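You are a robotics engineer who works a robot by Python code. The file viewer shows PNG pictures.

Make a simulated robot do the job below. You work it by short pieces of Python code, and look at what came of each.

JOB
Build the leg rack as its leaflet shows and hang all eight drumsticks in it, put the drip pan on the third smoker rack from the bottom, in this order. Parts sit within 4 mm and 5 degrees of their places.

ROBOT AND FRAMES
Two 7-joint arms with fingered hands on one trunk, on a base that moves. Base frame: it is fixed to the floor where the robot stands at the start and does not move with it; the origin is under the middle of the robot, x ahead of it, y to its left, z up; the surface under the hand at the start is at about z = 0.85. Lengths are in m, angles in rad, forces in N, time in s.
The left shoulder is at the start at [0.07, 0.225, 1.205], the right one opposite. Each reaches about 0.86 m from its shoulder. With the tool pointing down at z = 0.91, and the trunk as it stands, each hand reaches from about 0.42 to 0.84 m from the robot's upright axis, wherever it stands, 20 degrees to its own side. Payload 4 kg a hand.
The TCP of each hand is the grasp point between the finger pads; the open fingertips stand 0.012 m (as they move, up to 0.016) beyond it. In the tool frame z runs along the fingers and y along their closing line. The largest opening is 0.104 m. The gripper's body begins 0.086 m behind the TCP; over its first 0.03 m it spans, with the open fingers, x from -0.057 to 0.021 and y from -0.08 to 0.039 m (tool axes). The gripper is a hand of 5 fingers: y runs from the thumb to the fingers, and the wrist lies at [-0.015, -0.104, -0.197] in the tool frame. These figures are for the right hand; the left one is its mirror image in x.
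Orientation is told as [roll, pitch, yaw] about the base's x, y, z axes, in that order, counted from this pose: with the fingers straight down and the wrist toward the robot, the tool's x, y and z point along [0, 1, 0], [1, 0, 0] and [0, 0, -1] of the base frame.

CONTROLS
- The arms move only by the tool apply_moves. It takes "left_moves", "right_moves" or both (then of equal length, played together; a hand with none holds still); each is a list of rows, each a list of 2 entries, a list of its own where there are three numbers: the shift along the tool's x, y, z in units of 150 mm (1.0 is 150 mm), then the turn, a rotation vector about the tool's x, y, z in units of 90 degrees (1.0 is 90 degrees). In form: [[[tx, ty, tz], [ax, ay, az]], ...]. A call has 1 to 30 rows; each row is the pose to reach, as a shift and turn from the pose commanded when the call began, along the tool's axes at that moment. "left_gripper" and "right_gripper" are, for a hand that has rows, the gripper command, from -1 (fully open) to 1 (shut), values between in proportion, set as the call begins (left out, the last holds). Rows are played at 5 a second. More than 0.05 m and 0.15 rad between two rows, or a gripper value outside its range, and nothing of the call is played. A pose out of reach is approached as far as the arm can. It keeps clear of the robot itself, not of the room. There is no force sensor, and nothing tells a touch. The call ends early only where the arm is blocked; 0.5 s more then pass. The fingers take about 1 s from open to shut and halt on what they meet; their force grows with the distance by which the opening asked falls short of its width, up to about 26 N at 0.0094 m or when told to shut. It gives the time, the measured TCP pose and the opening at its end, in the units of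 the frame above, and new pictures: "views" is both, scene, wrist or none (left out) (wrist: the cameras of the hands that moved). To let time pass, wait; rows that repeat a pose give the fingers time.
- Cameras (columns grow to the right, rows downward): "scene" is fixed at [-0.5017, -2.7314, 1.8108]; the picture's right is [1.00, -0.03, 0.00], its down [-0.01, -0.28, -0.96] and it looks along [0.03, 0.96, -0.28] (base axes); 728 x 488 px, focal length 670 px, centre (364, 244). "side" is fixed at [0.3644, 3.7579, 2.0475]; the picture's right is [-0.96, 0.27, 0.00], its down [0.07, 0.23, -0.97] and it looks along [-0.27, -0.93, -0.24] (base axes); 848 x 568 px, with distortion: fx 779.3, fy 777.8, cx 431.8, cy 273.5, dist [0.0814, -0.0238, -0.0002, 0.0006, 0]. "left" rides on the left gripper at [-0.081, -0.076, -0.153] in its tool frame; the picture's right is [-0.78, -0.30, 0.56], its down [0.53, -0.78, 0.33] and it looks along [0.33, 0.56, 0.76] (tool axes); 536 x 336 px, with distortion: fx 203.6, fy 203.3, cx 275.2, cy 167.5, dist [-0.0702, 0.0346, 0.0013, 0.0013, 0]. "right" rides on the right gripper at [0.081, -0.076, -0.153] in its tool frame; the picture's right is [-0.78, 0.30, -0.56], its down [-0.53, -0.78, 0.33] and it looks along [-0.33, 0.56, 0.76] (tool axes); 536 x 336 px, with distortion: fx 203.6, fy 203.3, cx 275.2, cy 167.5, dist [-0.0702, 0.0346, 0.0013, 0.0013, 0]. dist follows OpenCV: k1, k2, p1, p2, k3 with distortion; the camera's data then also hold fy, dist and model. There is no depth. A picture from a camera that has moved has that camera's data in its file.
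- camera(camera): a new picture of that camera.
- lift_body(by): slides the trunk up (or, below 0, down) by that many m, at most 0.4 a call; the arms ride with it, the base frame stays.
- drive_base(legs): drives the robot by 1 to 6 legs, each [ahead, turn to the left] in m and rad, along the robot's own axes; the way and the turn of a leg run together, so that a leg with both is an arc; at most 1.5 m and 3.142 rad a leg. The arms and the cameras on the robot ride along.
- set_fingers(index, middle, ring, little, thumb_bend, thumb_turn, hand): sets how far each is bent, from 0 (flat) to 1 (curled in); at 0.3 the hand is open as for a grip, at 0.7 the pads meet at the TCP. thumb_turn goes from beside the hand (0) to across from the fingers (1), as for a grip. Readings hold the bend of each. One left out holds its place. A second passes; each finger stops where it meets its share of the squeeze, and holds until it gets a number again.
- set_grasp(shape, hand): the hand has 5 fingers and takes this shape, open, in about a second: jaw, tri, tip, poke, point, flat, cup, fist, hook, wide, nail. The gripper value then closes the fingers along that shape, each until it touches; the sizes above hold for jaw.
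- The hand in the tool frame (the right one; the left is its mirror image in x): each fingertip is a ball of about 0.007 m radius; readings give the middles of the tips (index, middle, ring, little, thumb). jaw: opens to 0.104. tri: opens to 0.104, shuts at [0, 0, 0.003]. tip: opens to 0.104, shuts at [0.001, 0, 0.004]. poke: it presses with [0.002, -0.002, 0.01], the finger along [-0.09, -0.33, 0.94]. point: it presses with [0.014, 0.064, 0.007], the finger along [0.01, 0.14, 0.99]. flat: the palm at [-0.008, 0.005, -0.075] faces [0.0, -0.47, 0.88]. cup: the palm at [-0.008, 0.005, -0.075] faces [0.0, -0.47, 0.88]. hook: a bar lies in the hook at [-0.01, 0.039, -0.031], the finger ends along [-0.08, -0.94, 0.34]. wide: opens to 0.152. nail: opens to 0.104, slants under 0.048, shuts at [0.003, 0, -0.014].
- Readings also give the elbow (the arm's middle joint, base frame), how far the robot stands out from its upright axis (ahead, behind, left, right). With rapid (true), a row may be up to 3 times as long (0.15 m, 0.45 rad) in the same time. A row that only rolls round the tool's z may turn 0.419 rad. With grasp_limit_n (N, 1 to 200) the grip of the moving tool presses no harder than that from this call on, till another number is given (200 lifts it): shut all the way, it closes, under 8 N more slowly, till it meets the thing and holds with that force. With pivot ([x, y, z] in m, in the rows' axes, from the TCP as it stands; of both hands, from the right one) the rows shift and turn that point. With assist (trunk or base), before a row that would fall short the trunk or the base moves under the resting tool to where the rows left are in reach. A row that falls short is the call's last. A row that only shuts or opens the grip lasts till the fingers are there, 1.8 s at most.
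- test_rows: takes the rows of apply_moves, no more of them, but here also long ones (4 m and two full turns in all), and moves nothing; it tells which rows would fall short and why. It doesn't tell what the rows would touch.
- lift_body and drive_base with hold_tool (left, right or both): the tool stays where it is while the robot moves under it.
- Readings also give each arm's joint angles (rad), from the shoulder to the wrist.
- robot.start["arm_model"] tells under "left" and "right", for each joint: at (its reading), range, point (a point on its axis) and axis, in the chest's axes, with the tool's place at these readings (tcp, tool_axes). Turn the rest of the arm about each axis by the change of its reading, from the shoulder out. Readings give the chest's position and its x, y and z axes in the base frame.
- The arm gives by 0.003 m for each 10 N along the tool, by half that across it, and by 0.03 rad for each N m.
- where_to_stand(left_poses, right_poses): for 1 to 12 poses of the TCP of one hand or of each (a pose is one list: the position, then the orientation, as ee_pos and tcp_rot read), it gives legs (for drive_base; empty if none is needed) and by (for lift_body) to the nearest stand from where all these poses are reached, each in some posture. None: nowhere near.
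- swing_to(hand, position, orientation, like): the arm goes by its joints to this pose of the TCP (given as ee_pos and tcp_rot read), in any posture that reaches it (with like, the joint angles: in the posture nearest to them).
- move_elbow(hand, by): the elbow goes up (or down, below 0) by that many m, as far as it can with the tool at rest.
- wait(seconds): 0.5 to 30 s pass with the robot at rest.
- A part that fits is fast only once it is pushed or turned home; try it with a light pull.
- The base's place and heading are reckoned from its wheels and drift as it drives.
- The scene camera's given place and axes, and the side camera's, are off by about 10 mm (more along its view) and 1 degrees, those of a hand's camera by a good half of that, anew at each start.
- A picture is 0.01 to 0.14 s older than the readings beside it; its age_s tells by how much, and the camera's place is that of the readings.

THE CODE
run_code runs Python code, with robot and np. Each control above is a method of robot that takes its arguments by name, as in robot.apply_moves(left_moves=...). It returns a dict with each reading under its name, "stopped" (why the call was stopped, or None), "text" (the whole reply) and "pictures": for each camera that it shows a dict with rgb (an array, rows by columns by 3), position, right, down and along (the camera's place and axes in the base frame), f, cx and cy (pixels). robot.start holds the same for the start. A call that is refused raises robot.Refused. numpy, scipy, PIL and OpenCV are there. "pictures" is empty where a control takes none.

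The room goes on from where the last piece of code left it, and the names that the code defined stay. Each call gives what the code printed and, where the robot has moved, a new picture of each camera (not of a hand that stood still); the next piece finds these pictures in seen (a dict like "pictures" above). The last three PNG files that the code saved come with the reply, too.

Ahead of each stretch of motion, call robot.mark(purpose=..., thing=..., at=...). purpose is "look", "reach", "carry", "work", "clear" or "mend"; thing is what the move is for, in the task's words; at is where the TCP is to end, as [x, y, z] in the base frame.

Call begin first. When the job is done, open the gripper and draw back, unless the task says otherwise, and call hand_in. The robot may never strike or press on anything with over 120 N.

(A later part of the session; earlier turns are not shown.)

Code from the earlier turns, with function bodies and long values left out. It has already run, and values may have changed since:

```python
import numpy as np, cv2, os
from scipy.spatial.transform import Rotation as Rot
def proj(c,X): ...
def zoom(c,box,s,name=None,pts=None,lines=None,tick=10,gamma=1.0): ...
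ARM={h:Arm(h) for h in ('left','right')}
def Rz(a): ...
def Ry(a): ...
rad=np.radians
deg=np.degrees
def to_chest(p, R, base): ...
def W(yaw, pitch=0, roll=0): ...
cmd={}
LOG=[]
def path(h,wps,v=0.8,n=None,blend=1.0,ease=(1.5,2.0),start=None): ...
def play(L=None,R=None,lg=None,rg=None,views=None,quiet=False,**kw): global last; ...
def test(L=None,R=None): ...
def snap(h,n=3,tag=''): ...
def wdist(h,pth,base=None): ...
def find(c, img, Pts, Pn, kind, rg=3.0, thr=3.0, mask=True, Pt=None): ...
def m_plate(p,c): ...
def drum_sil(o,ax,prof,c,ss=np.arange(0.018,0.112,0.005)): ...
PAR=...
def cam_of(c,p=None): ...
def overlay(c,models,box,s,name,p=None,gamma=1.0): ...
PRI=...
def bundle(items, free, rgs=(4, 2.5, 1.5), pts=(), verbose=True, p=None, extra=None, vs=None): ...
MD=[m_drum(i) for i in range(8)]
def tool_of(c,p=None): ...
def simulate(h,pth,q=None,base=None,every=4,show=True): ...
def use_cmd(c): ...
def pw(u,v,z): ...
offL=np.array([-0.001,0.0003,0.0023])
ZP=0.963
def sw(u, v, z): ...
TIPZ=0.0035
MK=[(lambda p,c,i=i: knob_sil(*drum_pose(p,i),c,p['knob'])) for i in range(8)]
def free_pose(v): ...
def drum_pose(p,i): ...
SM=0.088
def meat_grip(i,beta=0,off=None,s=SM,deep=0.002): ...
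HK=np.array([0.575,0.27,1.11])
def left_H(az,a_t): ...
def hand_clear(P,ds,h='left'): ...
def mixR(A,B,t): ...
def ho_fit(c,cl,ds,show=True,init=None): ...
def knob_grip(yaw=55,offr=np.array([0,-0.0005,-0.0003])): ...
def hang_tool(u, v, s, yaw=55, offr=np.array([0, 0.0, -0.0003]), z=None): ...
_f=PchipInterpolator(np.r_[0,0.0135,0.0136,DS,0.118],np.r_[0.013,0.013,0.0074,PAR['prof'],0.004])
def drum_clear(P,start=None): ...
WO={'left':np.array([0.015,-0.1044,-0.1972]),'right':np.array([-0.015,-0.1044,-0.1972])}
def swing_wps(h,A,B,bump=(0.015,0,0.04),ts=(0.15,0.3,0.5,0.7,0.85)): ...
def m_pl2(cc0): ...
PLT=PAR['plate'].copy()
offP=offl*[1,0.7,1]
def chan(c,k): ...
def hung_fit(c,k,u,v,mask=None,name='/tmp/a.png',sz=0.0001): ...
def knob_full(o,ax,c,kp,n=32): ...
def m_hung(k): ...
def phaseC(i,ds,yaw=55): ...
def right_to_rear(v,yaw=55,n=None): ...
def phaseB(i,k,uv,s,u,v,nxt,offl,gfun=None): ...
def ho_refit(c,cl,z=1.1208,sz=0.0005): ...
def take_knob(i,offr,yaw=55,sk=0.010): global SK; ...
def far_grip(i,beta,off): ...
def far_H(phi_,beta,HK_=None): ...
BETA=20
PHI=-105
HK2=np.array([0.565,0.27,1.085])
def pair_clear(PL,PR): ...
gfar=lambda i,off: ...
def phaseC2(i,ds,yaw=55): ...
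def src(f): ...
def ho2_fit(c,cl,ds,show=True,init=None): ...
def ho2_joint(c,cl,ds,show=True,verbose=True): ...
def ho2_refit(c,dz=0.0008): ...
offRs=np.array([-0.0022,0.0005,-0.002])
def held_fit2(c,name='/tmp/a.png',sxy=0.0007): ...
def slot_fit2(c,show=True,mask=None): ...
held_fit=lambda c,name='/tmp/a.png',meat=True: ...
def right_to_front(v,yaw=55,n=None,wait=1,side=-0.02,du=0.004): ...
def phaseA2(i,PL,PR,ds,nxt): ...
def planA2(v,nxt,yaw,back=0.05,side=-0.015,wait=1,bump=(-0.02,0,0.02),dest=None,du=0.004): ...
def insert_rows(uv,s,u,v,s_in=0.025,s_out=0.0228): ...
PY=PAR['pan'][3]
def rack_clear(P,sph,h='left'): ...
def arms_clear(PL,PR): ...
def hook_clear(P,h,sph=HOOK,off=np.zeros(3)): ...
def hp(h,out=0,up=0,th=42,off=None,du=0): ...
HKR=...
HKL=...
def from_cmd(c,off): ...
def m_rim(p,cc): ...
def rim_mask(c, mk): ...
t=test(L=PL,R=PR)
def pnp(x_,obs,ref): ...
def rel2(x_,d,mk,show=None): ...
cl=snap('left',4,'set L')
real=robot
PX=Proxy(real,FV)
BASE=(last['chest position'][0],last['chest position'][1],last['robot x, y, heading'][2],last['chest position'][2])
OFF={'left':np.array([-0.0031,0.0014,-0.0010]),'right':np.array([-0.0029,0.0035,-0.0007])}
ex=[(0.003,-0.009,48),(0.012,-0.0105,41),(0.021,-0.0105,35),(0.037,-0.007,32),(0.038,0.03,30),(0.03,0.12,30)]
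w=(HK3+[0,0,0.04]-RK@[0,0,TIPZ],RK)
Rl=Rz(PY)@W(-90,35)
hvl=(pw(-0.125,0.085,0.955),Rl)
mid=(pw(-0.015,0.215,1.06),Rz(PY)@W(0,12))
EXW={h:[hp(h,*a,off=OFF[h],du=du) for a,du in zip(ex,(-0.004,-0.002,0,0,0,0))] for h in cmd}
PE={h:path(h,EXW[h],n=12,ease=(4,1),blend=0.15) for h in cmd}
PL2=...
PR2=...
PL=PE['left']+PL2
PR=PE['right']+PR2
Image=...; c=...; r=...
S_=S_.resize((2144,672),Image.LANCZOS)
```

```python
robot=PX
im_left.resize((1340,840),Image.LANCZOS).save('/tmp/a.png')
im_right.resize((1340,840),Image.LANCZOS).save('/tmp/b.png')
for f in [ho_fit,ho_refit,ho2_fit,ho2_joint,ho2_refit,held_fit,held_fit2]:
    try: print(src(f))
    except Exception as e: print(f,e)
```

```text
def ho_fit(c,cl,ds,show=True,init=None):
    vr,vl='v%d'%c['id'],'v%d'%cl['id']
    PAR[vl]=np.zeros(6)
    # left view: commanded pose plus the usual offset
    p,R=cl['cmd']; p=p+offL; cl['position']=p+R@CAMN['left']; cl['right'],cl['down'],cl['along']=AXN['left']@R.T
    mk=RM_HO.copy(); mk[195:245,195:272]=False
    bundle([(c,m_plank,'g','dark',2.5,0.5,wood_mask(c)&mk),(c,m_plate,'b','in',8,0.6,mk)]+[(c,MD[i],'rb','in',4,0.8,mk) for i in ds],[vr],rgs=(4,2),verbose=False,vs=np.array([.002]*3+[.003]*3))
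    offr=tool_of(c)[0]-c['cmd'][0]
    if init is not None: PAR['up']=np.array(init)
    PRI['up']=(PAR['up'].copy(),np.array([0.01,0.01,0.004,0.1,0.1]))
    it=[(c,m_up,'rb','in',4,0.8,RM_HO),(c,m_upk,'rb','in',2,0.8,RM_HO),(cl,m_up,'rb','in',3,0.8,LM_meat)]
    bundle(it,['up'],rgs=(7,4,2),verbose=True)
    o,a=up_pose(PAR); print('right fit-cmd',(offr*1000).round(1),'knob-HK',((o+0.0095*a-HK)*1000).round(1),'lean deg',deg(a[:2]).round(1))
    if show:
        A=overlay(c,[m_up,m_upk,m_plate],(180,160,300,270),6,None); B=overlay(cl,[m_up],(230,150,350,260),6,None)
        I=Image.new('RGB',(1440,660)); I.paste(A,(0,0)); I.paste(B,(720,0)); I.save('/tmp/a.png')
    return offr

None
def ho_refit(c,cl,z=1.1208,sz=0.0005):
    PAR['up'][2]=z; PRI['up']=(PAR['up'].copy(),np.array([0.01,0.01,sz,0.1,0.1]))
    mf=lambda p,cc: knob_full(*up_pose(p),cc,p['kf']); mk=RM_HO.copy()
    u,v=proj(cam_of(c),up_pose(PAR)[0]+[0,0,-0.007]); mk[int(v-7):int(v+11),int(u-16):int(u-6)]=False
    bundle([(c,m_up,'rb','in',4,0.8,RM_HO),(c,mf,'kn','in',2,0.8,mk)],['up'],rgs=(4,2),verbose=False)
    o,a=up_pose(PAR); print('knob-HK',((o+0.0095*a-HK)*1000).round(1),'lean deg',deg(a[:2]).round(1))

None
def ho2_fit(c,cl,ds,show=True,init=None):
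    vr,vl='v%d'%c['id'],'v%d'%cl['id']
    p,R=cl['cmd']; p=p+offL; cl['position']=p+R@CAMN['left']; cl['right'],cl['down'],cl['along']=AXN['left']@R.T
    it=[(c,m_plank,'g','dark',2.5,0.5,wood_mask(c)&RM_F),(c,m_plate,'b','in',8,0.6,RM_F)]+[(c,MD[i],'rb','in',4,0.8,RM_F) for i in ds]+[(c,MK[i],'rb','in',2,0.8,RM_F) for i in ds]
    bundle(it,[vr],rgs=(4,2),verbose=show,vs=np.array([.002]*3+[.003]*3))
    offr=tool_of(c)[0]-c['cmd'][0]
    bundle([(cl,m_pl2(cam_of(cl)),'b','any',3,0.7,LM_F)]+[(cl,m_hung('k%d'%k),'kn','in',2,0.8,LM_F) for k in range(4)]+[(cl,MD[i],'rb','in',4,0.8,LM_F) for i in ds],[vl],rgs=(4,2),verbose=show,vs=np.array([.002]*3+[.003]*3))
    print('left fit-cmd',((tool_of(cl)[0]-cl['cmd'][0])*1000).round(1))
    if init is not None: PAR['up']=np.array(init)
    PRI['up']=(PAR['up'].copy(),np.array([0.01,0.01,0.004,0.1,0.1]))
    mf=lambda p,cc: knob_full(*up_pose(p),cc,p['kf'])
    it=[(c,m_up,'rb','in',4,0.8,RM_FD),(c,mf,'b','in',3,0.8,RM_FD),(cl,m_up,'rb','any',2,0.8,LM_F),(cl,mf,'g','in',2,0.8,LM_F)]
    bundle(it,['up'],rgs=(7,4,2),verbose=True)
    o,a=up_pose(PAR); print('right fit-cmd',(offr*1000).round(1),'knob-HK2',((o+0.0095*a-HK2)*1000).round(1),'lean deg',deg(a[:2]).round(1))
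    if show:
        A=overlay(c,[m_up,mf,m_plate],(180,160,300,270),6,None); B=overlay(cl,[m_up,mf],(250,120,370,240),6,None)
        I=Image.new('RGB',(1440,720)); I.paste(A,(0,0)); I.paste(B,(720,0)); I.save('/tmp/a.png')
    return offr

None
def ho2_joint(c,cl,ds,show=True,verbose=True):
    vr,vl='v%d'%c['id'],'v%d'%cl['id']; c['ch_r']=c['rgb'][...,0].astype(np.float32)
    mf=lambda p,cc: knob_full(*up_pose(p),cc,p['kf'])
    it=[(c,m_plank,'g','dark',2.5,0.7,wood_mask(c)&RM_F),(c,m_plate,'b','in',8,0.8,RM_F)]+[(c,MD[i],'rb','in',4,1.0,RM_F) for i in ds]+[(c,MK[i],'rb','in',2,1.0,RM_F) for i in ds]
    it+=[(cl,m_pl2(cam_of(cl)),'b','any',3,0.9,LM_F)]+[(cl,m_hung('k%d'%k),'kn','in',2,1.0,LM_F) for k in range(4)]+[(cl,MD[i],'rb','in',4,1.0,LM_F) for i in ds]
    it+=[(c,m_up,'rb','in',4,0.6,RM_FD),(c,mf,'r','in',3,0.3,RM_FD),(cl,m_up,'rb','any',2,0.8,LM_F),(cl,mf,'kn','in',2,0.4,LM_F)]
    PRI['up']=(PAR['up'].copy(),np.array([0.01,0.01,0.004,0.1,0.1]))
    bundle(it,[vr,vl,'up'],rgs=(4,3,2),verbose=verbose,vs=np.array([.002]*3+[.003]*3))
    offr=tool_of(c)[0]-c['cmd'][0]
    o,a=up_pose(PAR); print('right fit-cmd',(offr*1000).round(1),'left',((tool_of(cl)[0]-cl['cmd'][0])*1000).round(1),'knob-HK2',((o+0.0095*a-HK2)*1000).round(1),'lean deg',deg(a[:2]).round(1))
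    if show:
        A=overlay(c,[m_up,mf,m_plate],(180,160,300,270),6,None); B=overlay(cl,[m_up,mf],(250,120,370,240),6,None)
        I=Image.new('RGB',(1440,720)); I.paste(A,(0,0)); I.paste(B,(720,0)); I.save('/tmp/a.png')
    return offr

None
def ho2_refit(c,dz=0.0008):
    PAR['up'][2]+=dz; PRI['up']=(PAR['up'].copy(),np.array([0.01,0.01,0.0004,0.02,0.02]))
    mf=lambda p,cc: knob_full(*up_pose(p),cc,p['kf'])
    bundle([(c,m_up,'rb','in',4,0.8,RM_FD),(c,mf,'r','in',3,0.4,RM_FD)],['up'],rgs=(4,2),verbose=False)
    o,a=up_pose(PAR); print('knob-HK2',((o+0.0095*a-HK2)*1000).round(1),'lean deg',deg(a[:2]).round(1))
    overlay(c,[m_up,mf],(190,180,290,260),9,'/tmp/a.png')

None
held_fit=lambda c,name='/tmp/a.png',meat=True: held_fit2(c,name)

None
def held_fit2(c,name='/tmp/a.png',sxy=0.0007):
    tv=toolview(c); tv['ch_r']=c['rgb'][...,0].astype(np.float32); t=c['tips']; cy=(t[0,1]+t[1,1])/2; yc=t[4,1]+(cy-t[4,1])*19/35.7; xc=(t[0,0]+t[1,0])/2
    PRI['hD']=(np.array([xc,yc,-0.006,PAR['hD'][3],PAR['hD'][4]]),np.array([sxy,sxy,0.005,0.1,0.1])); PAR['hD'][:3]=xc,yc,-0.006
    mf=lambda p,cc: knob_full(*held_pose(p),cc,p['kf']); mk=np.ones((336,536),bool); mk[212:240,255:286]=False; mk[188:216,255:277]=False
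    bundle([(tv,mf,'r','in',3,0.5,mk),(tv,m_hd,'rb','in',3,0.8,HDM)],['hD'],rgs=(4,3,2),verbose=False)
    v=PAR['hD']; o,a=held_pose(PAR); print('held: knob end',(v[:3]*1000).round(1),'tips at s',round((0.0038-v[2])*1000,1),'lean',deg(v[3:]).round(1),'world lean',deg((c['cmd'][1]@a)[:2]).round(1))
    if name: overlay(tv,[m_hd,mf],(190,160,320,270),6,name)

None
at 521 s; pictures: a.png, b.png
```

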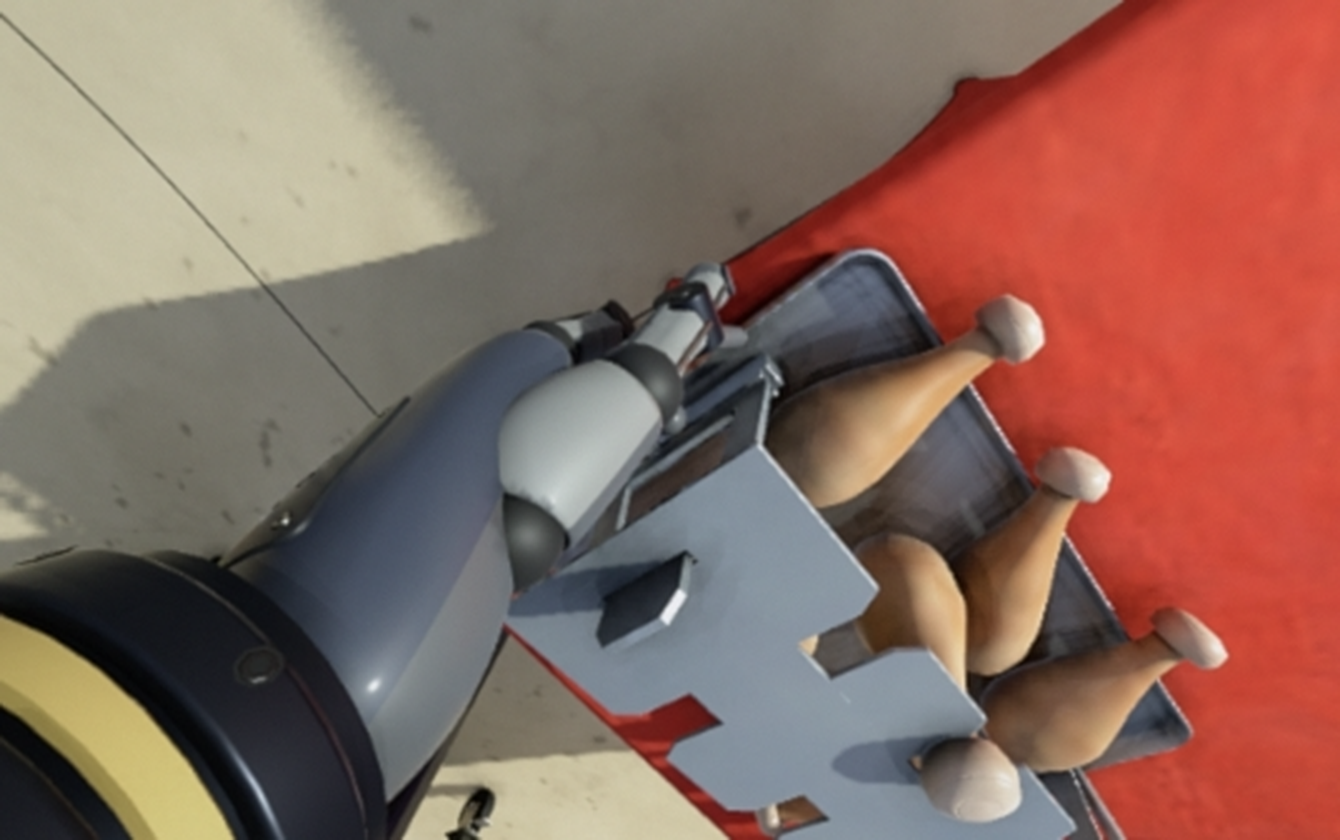

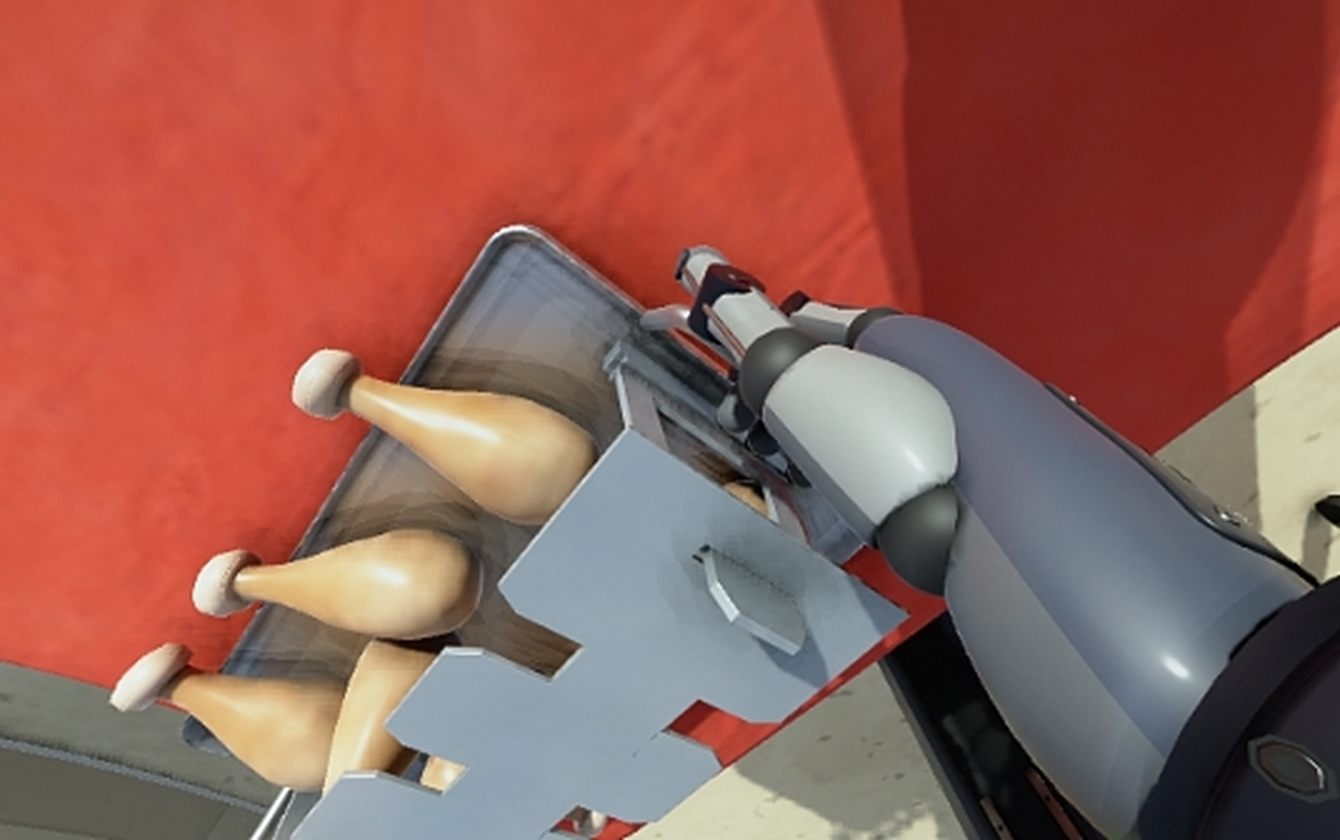

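```python
robot=PX
robot=PX
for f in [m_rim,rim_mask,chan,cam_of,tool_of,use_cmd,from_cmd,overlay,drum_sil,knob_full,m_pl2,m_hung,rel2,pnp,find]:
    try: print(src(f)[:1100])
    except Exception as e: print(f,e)
print(MD[0],len(MD),len(MK), PAR['kf'], list(PAR.keys())[:40])
print([(round(s,3),round(float(_f(s)),4)) for s in np.arange(0,0.12,0.008)])
```

```text
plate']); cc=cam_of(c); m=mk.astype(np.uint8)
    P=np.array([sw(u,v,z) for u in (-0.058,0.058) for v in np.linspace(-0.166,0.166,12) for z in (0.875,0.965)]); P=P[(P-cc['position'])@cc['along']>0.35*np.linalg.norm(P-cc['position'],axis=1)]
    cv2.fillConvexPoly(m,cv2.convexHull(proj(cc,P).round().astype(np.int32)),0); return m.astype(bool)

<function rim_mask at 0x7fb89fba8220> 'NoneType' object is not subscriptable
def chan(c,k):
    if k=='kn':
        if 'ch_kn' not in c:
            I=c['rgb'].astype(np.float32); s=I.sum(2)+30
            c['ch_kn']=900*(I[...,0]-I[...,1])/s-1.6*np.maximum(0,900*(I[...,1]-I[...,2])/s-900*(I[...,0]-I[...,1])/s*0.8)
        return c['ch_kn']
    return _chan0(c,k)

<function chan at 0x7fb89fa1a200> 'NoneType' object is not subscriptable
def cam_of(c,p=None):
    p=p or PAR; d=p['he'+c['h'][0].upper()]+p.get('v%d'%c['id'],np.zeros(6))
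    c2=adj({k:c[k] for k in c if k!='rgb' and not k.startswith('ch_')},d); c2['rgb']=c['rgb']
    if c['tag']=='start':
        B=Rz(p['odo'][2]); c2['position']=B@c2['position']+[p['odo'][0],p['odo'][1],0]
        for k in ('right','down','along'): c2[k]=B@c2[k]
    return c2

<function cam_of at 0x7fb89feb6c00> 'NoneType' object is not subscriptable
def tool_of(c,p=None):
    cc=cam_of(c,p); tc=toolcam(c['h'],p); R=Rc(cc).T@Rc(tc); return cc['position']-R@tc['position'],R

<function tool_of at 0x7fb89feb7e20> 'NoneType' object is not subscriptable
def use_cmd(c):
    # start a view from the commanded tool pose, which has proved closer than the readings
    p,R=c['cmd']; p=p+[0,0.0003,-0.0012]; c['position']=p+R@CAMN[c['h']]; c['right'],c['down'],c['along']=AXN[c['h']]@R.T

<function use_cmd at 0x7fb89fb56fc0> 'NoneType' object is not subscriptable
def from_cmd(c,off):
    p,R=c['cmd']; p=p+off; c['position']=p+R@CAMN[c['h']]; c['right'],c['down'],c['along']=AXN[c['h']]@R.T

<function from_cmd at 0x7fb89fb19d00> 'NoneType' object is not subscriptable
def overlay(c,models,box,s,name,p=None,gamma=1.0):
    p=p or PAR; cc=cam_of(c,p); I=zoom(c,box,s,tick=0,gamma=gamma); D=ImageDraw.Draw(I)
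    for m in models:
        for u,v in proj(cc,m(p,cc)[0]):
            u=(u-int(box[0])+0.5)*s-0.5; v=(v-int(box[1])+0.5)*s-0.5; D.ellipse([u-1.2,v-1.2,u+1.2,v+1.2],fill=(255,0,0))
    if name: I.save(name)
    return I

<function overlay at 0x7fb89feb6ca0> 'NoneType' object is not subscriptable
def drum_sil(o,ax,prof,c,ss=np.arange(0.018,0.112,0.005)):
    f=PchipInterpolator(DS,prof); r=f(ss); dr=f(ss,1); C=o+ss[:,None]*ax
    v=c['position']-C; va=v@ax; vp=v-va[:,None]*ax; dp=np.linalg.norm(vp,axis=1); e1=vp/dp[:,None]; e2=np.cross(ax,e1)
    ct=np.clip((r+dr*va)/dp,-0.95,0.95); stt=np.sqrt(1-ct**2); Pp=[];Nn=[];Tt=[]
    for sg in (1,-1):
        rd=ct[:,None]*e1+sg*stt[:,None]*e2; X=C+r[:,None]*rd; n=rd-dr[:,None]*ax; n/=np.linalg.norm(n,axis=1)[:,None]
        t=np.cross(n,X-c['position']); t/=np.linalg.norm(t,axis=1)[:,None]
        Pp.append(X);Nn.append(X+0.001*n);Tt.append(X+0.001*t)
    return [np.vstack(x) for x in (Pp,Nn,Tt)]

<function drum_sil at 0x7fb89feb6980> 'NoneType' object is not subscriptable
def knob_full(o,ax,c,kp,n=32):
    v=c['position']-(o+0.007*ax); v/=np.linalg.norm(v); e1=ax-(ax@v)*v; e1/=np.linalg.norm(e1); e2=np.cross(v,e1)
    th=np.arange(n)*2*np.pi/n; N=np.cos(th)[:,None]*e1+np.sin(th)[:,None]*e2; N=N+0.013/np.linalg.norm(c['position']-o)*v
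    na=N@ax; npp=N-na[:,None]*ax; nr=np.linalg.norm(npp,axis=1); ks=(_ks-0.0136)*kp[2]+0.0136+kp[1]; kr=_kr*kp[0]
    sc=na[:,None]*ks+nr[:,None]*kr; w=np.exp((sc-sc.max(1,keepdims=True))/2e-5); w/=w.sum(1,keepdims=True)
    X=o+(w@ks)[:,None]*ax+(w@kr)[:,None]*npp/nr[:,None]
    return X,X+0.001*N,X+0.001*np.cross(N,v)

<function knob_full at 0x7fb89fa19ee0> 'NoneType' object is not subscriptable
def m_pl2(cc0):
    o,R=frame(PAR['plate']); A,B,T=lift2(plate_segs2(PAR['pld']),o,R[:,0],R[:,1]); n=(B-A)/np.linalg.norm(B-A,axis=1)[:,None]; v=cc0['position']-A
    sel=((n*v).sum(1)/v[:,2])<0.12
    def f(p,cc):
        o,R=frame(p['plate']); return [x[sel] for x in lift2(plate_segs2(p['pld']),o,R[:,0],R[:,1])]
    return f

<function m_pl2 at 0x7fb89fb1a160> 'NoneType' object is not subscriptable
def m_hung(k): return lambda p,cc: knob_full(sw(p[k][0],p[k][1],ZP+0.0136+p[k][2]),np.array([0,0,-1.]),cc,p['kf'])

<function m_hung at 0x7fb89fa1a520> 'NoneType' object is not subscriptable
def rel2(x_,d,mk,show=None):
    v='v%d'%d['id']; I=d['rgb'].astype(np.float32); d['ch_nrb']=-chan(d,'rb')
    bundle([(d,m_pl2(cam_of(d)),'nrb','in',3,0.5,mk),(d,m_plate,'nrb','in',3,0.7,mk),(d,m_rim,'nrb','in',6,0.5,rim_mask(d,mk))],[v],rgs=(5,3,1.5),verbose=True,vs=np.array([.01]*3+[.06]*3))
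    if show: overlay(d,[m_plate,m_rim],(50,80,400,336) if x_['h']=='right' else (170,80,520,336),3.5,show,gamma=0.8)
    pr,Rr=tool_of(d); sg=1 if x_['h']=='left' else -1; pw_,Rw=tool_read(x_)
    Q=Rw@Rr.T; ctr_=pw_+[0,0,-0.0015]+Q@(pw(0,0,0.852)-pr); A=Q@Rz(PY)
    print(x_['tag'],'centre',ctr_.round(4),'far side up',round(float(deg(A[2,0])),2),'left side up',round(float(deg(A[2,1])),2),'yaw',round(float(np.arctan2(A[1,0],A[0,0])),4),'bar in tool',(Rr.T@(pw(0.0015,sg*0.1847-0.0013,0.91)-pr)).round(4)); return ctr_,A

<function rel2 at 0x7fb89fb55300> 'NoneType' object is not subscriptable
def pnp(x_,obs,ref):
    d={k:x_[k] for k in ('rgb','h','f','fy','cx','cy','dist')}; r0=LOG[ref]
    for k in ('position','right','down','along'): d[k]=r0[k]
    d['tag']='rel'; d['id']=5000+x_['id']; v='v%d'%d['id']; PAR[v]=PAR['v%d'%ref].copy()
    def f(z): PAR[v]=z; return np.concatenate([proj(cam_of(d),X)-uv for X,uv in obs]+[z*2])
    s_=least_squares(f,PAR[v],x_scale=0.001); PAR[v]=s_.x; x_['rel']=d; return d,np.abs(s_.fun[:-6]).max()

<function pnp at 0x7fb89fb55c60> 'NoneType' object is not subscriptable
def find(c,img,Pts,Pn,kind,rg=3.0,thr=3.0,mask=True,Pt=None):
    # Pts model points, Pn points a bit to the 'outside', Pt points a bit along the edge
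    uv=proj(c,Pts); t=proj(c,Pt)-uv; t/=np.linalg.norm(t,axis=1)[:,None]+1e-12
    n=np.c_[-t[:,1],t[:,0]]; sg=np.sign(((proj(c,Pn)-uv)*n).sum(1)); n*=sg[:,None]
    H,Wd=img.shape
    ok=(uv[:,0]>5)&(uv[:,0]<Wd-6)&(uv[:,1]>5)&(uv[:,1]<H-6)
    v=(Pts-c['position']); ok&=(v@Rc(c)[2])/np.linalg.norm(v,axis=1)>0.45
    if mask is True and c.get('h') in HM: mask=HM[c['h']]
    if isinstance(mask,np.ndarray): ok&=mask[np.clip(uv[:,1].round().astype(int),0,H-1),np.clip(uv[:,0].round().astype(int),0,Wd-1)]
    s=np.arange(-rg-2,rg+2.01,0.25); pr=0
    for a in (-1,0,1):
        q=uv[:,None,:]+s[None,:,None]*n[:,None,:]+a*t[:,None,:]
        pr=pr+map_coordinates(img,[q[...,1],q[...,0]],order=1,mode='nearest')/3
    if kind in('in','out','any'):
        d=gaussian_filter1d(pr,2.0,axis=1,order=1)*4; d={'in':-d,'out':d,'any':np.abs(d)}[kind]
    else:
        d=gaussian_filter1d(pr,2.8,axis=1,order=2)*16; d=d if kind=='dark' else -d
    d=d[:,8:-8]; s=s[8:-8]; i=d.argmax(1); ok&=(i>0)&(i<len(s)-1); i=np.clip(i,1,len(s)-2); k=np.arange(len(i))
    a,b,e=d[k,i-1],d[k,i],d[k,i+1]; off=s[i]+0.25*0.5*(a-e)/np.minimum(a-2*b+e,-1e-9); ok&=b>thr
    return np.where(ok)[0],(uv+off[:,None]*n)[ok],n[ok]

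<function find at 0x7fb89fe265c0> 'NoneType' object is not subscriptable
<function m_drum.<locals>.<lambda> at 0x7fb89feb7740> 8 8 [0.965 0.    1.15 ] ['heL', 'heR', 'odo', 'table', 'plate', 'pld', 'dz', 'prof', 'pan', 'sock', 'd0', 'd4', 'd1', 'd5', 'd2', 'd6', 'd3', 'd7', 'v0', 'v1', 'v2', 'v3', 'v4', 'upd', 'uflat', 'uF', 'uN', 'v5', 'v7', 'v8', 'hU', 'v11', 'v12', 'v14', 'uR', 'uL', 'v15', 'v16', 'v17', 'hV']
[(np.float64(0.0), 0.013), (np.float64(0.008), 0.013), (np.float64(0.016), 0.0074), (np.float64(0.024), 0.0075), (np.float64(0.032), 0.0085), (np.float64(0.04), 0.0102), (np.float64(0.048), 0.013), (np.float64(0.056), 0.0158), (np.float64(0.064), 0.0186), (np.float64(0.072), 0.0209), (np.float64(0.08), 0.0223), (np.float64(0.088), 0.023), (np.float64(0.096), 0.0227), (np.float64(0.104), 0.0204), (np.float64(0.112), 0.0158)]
at 521 s; pictures: none, as the robot has not moved
```

```python
robot=PX
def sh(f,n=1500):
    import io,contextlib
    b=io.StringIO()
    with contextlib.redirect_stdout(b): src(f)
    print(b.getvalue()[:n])
cl=snap('left',3,'hooked'); cl['id']=len(LOG)-1; from_cmd(cl,OFF['left'])
cr=snap('right',3,'hooked'); cr['id']=len(LOG)-1; from_cmd(cr,OFF['right'])
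def nrb(c): c['ch_nrb']=-chan(c,'rb')
def loc_items(c,mk):
    nrb(c); return [(c,m_pl2(cam_of(c)),'nrb','in',3,0.5,mk),(c,m_plate,'nrb','in',3,0.7,mk),(c,m_rim,'nrb','in',6,0.5,rim_mask(c,mk))]
bundle(loc_items(cl,HKL)+loc_items(cr,HKR),['v%d'%cl['id'],'v%d'%cr['id']],rgs=(4,2.5,1.5),vs=np.array([.003]*3+[.01]*3))
for c in (cl,cr):
    pt,Rt=tool_of(c); print(c['h'],((pt-c['cmd'][0])*1000).round(1),deg(Rot.from_matrix(Rt@c['cmd'][1].T).as_rotvec()).round(2))
def set_e(i,k,m,zk=0.876,zm=0.879):
    K=pw(k[0],k[1],zk); M=pw(m[0],m[1],zm); a=(M-K)/np.linalg.norm(M-K); X=K+a*(0.09-0.007)
    PAR['e%d'%i]=np.array([*X,np.arctan2(a[1],a[0]),np.arcsin(a[2])]); PRI['e%d'%i]=(PAR['e%d'%i].copy(),np.array([0.02,0.02,0.004,0.3,0.1]))
set_e(0,(0.130,-0.078),(0.05,-0.11)); set_e(1,(0.125,0.0365),(0.06,0.0)); set_e(2,(0.131,0.110),(0.05,0.12))
MF=[(lambda i: lambda p,cc: knob_full(*drum_pose(p,i),cc,p['kf']))(i) for i in range(8)]
A=overlay(cl,[m_plate,m_rim]+[MD[i] for i in range(3)]+[MF[i] for i in range(3)],(280,90,510,336),4,'/tmp/a.png')
B=overlay(cr,[m_plate,m_rim]+[MD[i] for i in range(3)]+[MF[i] for i in range(3)],(30,80,280,336),4,'/tmp/b.png')
```

```text
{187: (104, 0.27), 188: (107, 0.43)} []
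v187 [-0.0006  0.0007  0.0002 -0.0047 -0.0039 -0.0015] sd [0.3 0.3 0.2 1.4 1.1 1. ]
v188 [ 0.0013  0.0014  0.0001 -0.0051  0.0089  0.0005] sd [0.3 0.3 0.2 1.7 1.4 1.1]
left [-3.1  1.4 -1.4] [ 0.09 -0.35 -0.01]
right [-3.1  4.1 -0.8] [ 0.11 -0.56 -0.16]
at 521 s; pictures: a.png, b.png
```

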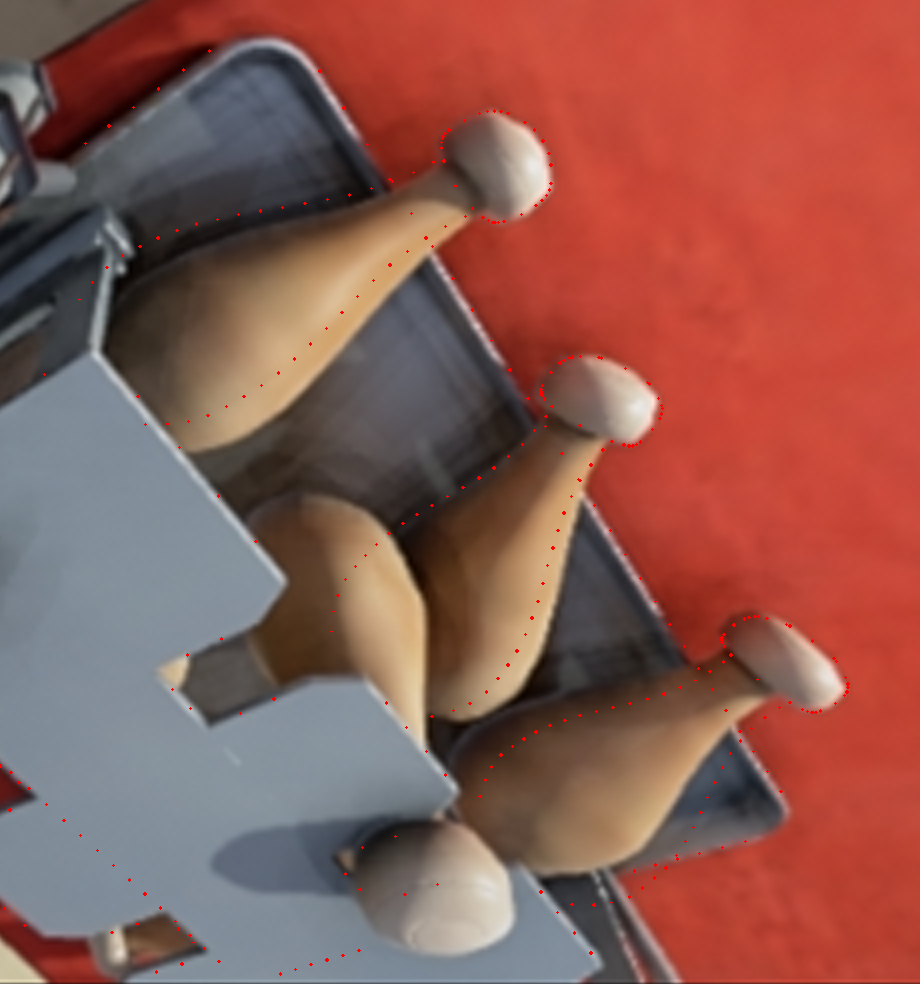

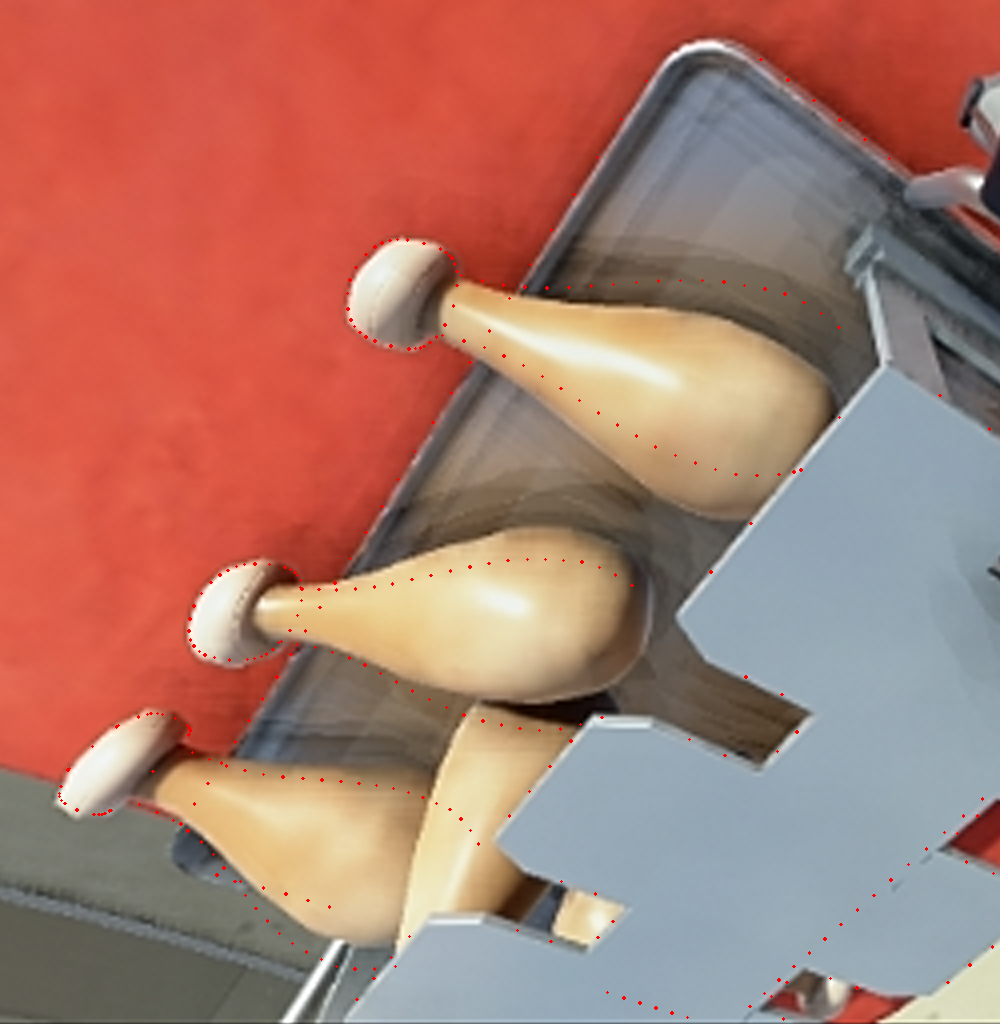

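```python
robot=PX
set_e(0,(0.130,-0.078),(0.05,-0.095)); set_e(1,(0.125,0.0365),(0.06,-0.008)); set_e(2,(0.131,0.110),(0.05,0.11))
def occl(c,hung=(),ds=(),base=None):
    # mask of what is not hidden by the plate, hung drumsticks or nearer lying ones
    cc=cam_of(c); m=(np.ones((336,536),np.uint8) if base is None else base.astype(np.uint8).copy())
    def hull(P,grow=1):
        P=P[(P-cc['position'])@cc['along']>0.3*np.linalg.norm(P-cc['position'],axis=1)]
        if len(P)>2:
            h=cv2.convexHull(proj(cc,P).round().astype(np.int32)); cv2.fillConvexPoly(m,h,0); cv2.polylines(m,[h],True,0,1+2*grow)
    for v0 in np.arange(-0.164,0.16,0.0205): hull(np.array([sw(u,v,ZP) for u in (-0.05,0.05) for v in (v0,v0+0.0205)]))
    for o,a in [(sw(PAR[k][0],PAR[k][1],ZP+0.0136),np.array([0,0,-1.])) for k in hung]+[drum_pose(PAR,i) for i in ds]:
        for s in np.arange(0.004,0.116,0.004):
            X=o+s*a; d=X-cc['position']
            if d@cc['along']>0.3*np.linalg.norm(d):
                e1=np.cross(d,[0.3,0.2,1]); e1/=np.linalg.norm(e1); e2=np.cross(d,e1); e2/=np.linalg.norm(e2); t=np.arange(12)*np.pi/6
                hull(X+float(_f(s))*(np.cos(t)[:,None]*e1+np.sin(t)[:,None]*e2))
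    return m.astype(bool)
PAR['k2']=np.array([0.03,0.032,0.0])
mL=occl(cl,['k2'],base=HKL); mR=occl(cr,['k2'],base=HKR)
it=[(c,MD[i],'g','in',2.5,0.8,m) for c,m in ((cl,mL),(cr,mR)) for i in range(3)]+[(c,MF[i],'b','in',3,0.6,m) for c,m in ((cl,mL),(cr,mR)) for i in range(3)]
bundle(it,['e0','e1','e2'],rgs=(6,4,2))
def pf(X): return ((np.array(X)-pw(0,0,0))@Rz(PY))
def say(i):
    o,a=drum_pose(PAR,i); print('e%d'%i,'knob',pf(o+0.007*a).round(4),'s88',pf(o+0.088*a).round(4),'dir',round(float(deg(np.arctan2(a[1],a[0])-PY)+180)%360-180,1),'inc',round(float(deg(np.arcsin(a[2]))),1))
for i in range(3): say(i)
A=overlay(cl,[m_plate,m_rim]+[MD[i] for i in range(3)]+[MF[i] for i in range(3)],(280,90,510,336),3,None)
B=overlay(cr,[m_plate,m_rim]+[MD[i] for i in range(3)]+[MF[i] for i in range(3)],(30,90,280,336),3,None)
I=Image.new('RGB',(1440,738)); I.paste(A,(0,0)); I.paste(B,(690,0)); I.save('/tmp/a.png')
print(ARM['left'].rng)
for f in (mixR,): sh(f)
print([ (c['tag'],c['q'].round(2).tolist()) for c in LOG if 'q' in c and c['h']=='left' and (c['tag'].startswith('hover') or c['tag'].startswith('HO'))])
```

```text
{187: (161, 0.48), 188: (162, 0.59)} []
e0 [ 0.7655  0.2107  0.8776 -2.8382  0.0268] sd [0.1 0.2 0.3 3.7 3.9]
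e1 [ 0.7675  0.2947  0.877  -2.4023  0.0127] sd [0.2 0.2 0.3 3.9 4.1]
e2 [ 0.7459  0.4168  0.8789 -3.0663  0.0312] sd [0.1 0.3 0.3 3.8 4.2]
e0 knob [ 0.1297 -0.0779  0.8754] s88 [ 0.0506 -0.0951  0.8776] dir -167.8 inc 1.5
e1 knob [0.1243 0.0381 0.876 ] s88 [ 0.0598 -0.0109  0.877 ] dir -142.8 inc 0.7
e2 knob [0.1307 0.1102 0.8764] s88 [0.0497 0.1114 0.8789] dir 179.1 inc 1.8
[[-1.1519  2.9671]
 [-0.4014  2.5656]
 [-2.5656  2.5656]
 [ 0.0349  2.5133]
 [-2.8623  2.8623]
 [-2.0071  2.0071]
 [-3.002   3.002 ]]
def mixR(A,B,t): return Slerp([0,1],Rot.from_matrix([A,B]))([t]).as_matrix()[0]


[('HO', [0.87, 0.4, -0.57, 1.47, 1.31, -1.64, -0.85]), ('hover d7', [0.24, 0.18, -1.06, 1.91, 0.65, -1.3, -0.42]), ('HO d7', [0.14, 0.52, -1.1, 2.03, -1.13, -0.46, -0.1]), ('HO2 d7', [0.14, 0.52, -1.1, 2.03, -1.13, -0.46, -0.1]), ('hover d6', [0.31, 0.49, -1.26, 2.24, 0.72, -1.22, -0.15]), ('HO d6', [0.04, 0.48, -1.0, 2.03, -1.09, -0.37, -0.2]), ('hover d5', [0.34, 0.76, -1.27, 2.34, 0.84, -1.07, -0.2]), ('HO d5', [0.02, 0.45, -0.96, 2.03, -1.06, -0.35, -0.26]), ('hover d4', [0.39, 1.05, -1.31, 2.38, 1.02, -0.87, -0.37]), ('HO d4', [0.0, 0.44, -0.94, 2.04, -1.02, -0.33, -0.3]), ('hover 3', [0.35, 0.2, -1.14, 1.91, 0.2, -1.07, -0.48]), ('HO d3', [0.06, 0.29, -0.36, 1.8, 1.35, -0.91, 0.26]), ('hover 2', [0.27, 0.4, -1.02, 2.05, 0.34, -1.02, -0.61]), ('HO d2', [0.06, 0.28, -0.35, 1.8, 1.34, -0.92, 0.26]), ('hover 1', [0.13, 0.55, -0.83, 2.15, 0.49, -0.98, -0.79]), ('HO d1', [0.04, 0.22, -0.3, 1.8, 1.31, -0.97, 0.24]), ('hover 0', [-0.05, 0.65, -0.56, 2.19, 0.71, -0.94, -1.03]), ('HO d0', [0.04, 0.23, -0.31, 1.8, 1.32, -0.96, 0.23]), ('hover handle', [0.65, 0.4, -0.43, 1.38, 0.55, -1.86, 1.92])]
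at 521 s; pictures: a.png
```

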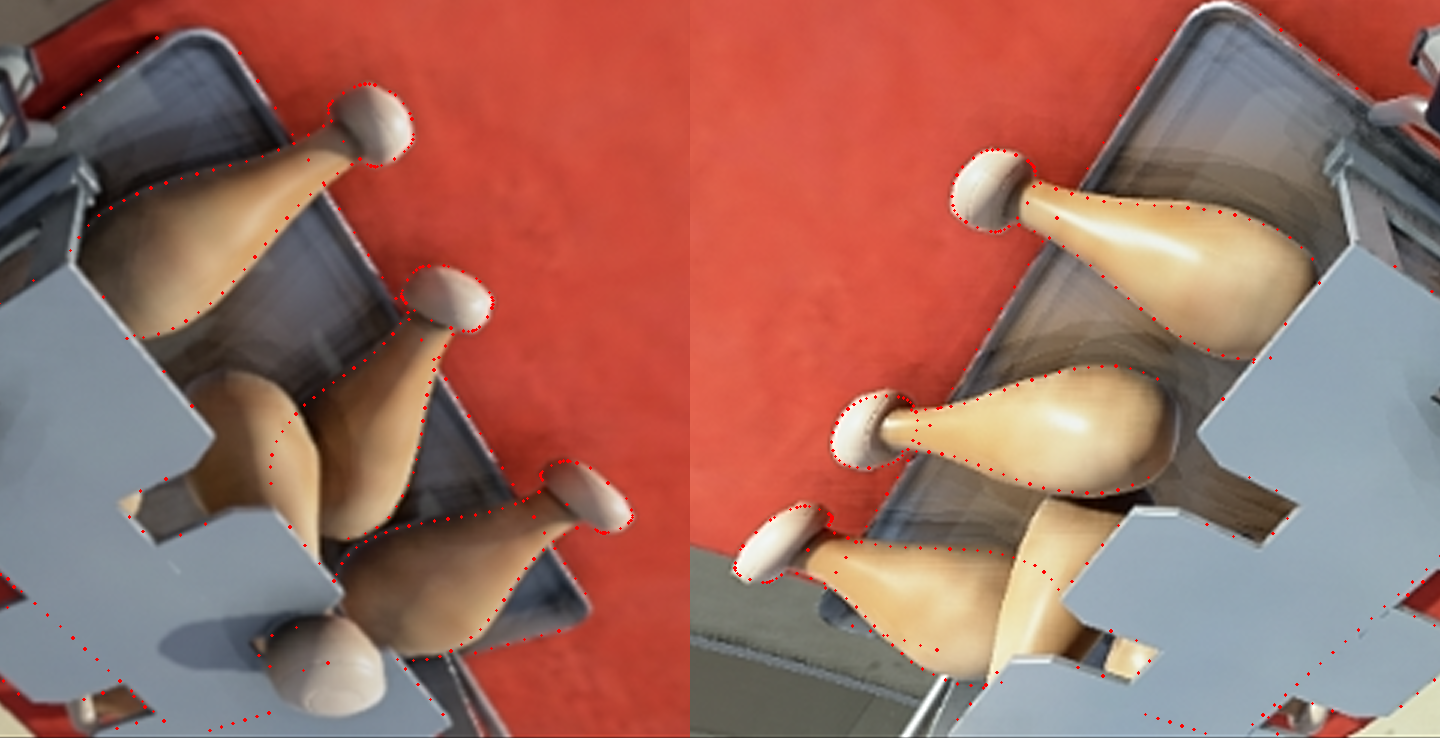

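```python
robot=PX
rng_=np.random.default_rng(0)
def best_ik(h,p,R,base,seeds):
    a=ARM[h]; best=None
    for q0 in seeds:
        q,e=a.ik(*to_chest(p,R,base),np.array(q0),marg=0.03)
        if best is None or e<best[1]-1e-4: best=(q,e)
        if e<1e-4: break
    return best
seeds=[[0.9,0.4,-0.8,1.0,0.7,-1.6,-0.4],[1.2,0.6,-1.3,0.9,1.2,-1.7,0],[0.8,0.3,-0.5,0.9,0.2,-1.5,-0.5]]
for i in range(3):
    for be in (20,):
        g,_=meat_grip(i,0); o,a=drum_pose(PAR,i); m=o+0.086*a
        R=g[1]@Ry(rad(be)); R2=g[1]@Ry(rad(-be)); R=R if (R[:,2]@a)>0 else R2
        p=m-R@[0,0,TIPZ-0.002]
        for shf in (0,0.035,0.07):
            s=''
            for dz in (0,-0.1,-0.15,-0.2,-0.3):
                base=(BASE[0],BASE[1],BASE[2],BASE[3]+dz); pp=p-Rz(PY)@[shf,0,0]
                q,e=best_ik('left',pp,R,base,seeds); s+=' | %.2f: w %.3f e %.3f q4 %.2f q6 %.2f'%(dz,wdist('left',[(pp,R)],base)[0],e,q[3],q[5])
            print(i,be,shf,s)
```

```text
0 20 0  | 0.00: w 0.661 e 0.024 q4 0.46 q6 -1.13 | -0.10: w 0.624 e 0.000 q4 0.59 q6 -1.39 | -0.15: w 0.611 e 0.000 q4 0.74 q6 -1.31 | -0.20: w 0.602 e 0.000 q4 0.83 q6 -1.56 | -0.30: w 0.596 e 0.000 q4 0.88 q6 -1.70
0 20 0.035  | 0.00: w 0.632 e 0.000 q4 0.47 q6 -1.24 | -0.10: w 0.593 e 0.000 q4 0.91 q6 -1.44 | -0.15: w 0.579 e 0.000 q4 1.01 q6 -1.52 | -0.20: w 0.570 e 0.000 q4 1.08 q6 -1.60 | -0.30: w 0.563 e 0.000 q4 1.12 q6 -1.75
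0 20 0.07  | 0.00: w 0.603 e 0.000 q4 0.82 q6 -1.09 | -0.10: w 0.562 e 0.000 q4 1.13 q6 -1.46 | -0.15: w 0.548 e 0.000 q4 1.22 q6 -1.27 | -0.20: w 0.537 e 0.000 q4 1.28 q6 -1.33 | -0.30: w 0.531 e 0.000 q4 1.32 q6 -1.77
1 20 0  | 0.00: w 0.594 e 0.000 q4 0.90 q6 -1.12 | -0.10: w 0.553 e 0.000 q4 1.19 q6 -1.32 | -0.15: w 0.538 e 0.000 q4 1.27 q6 -1.41 | -0.20: w 0.528 e 0.000 q4 1.33 q6 -1.50 | -0.30: w 0.521 e 0.000 q4 1.37 q6 -1.67
1 20 0.035  | 0.00: w 0.564 e 0.000 q4 1.12 q6 -1.14 | -0.10: w 0.521 e 0.000 q4 1.37 q6 -1.34 | -0.15: w 0.505 e 0.000 q4 1.45 q6 -1.44 | -0.20: w 0.494 e 0.000 q4 1.51 q6 -1.54 | -0.30: w 0.487 e 0.000 q4 1.54 q6 -1.72
1 20 0.07  | 0.00: w 0.535 e 0.000 q4 1.29 q6 -1.14 | -0.10: w 0.489 e 0.000 q4 1.53 q6 -1.36 | -0.15: w 0.472 e 0.000 q4 1.61 q6 -1.46 | -0.20: w 0.461 e 0.000 q4 1.66 q6 -1.56 | -0.30: w 0.453 e 0.000 q4 1.70 q6 -1.74
2 20 0  | 0.00: w 0.652 e 0.014 q4 0.06 q6 -1.51 | -0.10: w 0.615 e 0.000 q4 0.70 q6 -1.72 | -0.15: w 0.601 e 0.000 q4 0.83 q6 -1.80 | -0.20: w 0.592 e 0.000 q4 0.91 q6 -1.88 | -0.30: w 0.586 e 0.000 q4 0.96 q6 -1.98
2 20 0.035  | 0.00: w 0.620 e 0.000 q4 0.63 q6 -1.67 | -0.10: w 0.581 e 0.000 q4 1.00 q6 -1.74 | -0.15: w 0.567 e 0.000 q4 1.09 q6 -1.82 | -0.20: w 0.558 e 0.000 q4 1.16 q6 -1.89 | -0.30: w 0.551 e 0.000 q4 1.20 q6 -1.97
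2 20 0.07  | 0.00: w 0.590 e 0.000 q4 0.93 q6 -1.58 | -0.10: w 0.548 e 0.000 q4 1.21 q6 -1.74 | -0.15: w 0.533 e 0.000 q4 1.30 q6 -1.82 | -0.20: w 0.523 e 0.000 q4 1.36 q6 -1.90 | -0.30: w 0.516 e 0.000 q4 1.39 q6 -1.95
at 521 s; pictures: none, as the robot has not moved
```

```python
robot=PX
print(hook_clear(PE['left'],'left',off=OFF['left']).min(0),hook_clear(PE['right'],'right',off=OFF['right']).min(0))
t=test(L=PE['left'],R=PE['right']); print(t[:200]); assert 'every row' in t
robot.mark(purpose='clear',thing='drip pan',at=list(map(float,PE['left'][-1][0])))
r=play(L=PE['left'],R=PE['right'],quiet=True); print(r['time_s'],r['stopped'])
cl=snap('left',3,'out'); cl['id']=len(LOG)-1; from_cmd(cl,OFF['left'])
cr=snap('right',3,'out'); cr['id']=len(LOG)-1; from_cmd(cr,OFF['right'])
overlay(cl,[m_plate,m_rim],(0,0,536,336),2.6,'/tmp/a.png'); overlay(cr,[m_plate,m_rim],(0,0,536,336),2.6,'/tmp/b.png')
```

```text
[  5   5   4   9 390] [ 3  3  5 10  3]
every row is in reach
left fingertips at the last pose, as now bent (base frame): [[-3.047, 1.74, 0.913], [-3.043, 1.722, 0.905], [-3.038, 1.705, 0.913], [-3.067, 1.677, 0.904], [-3.079, 1.775, 0.926]
524.2 None
at 524 s; pictures: scene, right, left, side, a.png, b.png
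```

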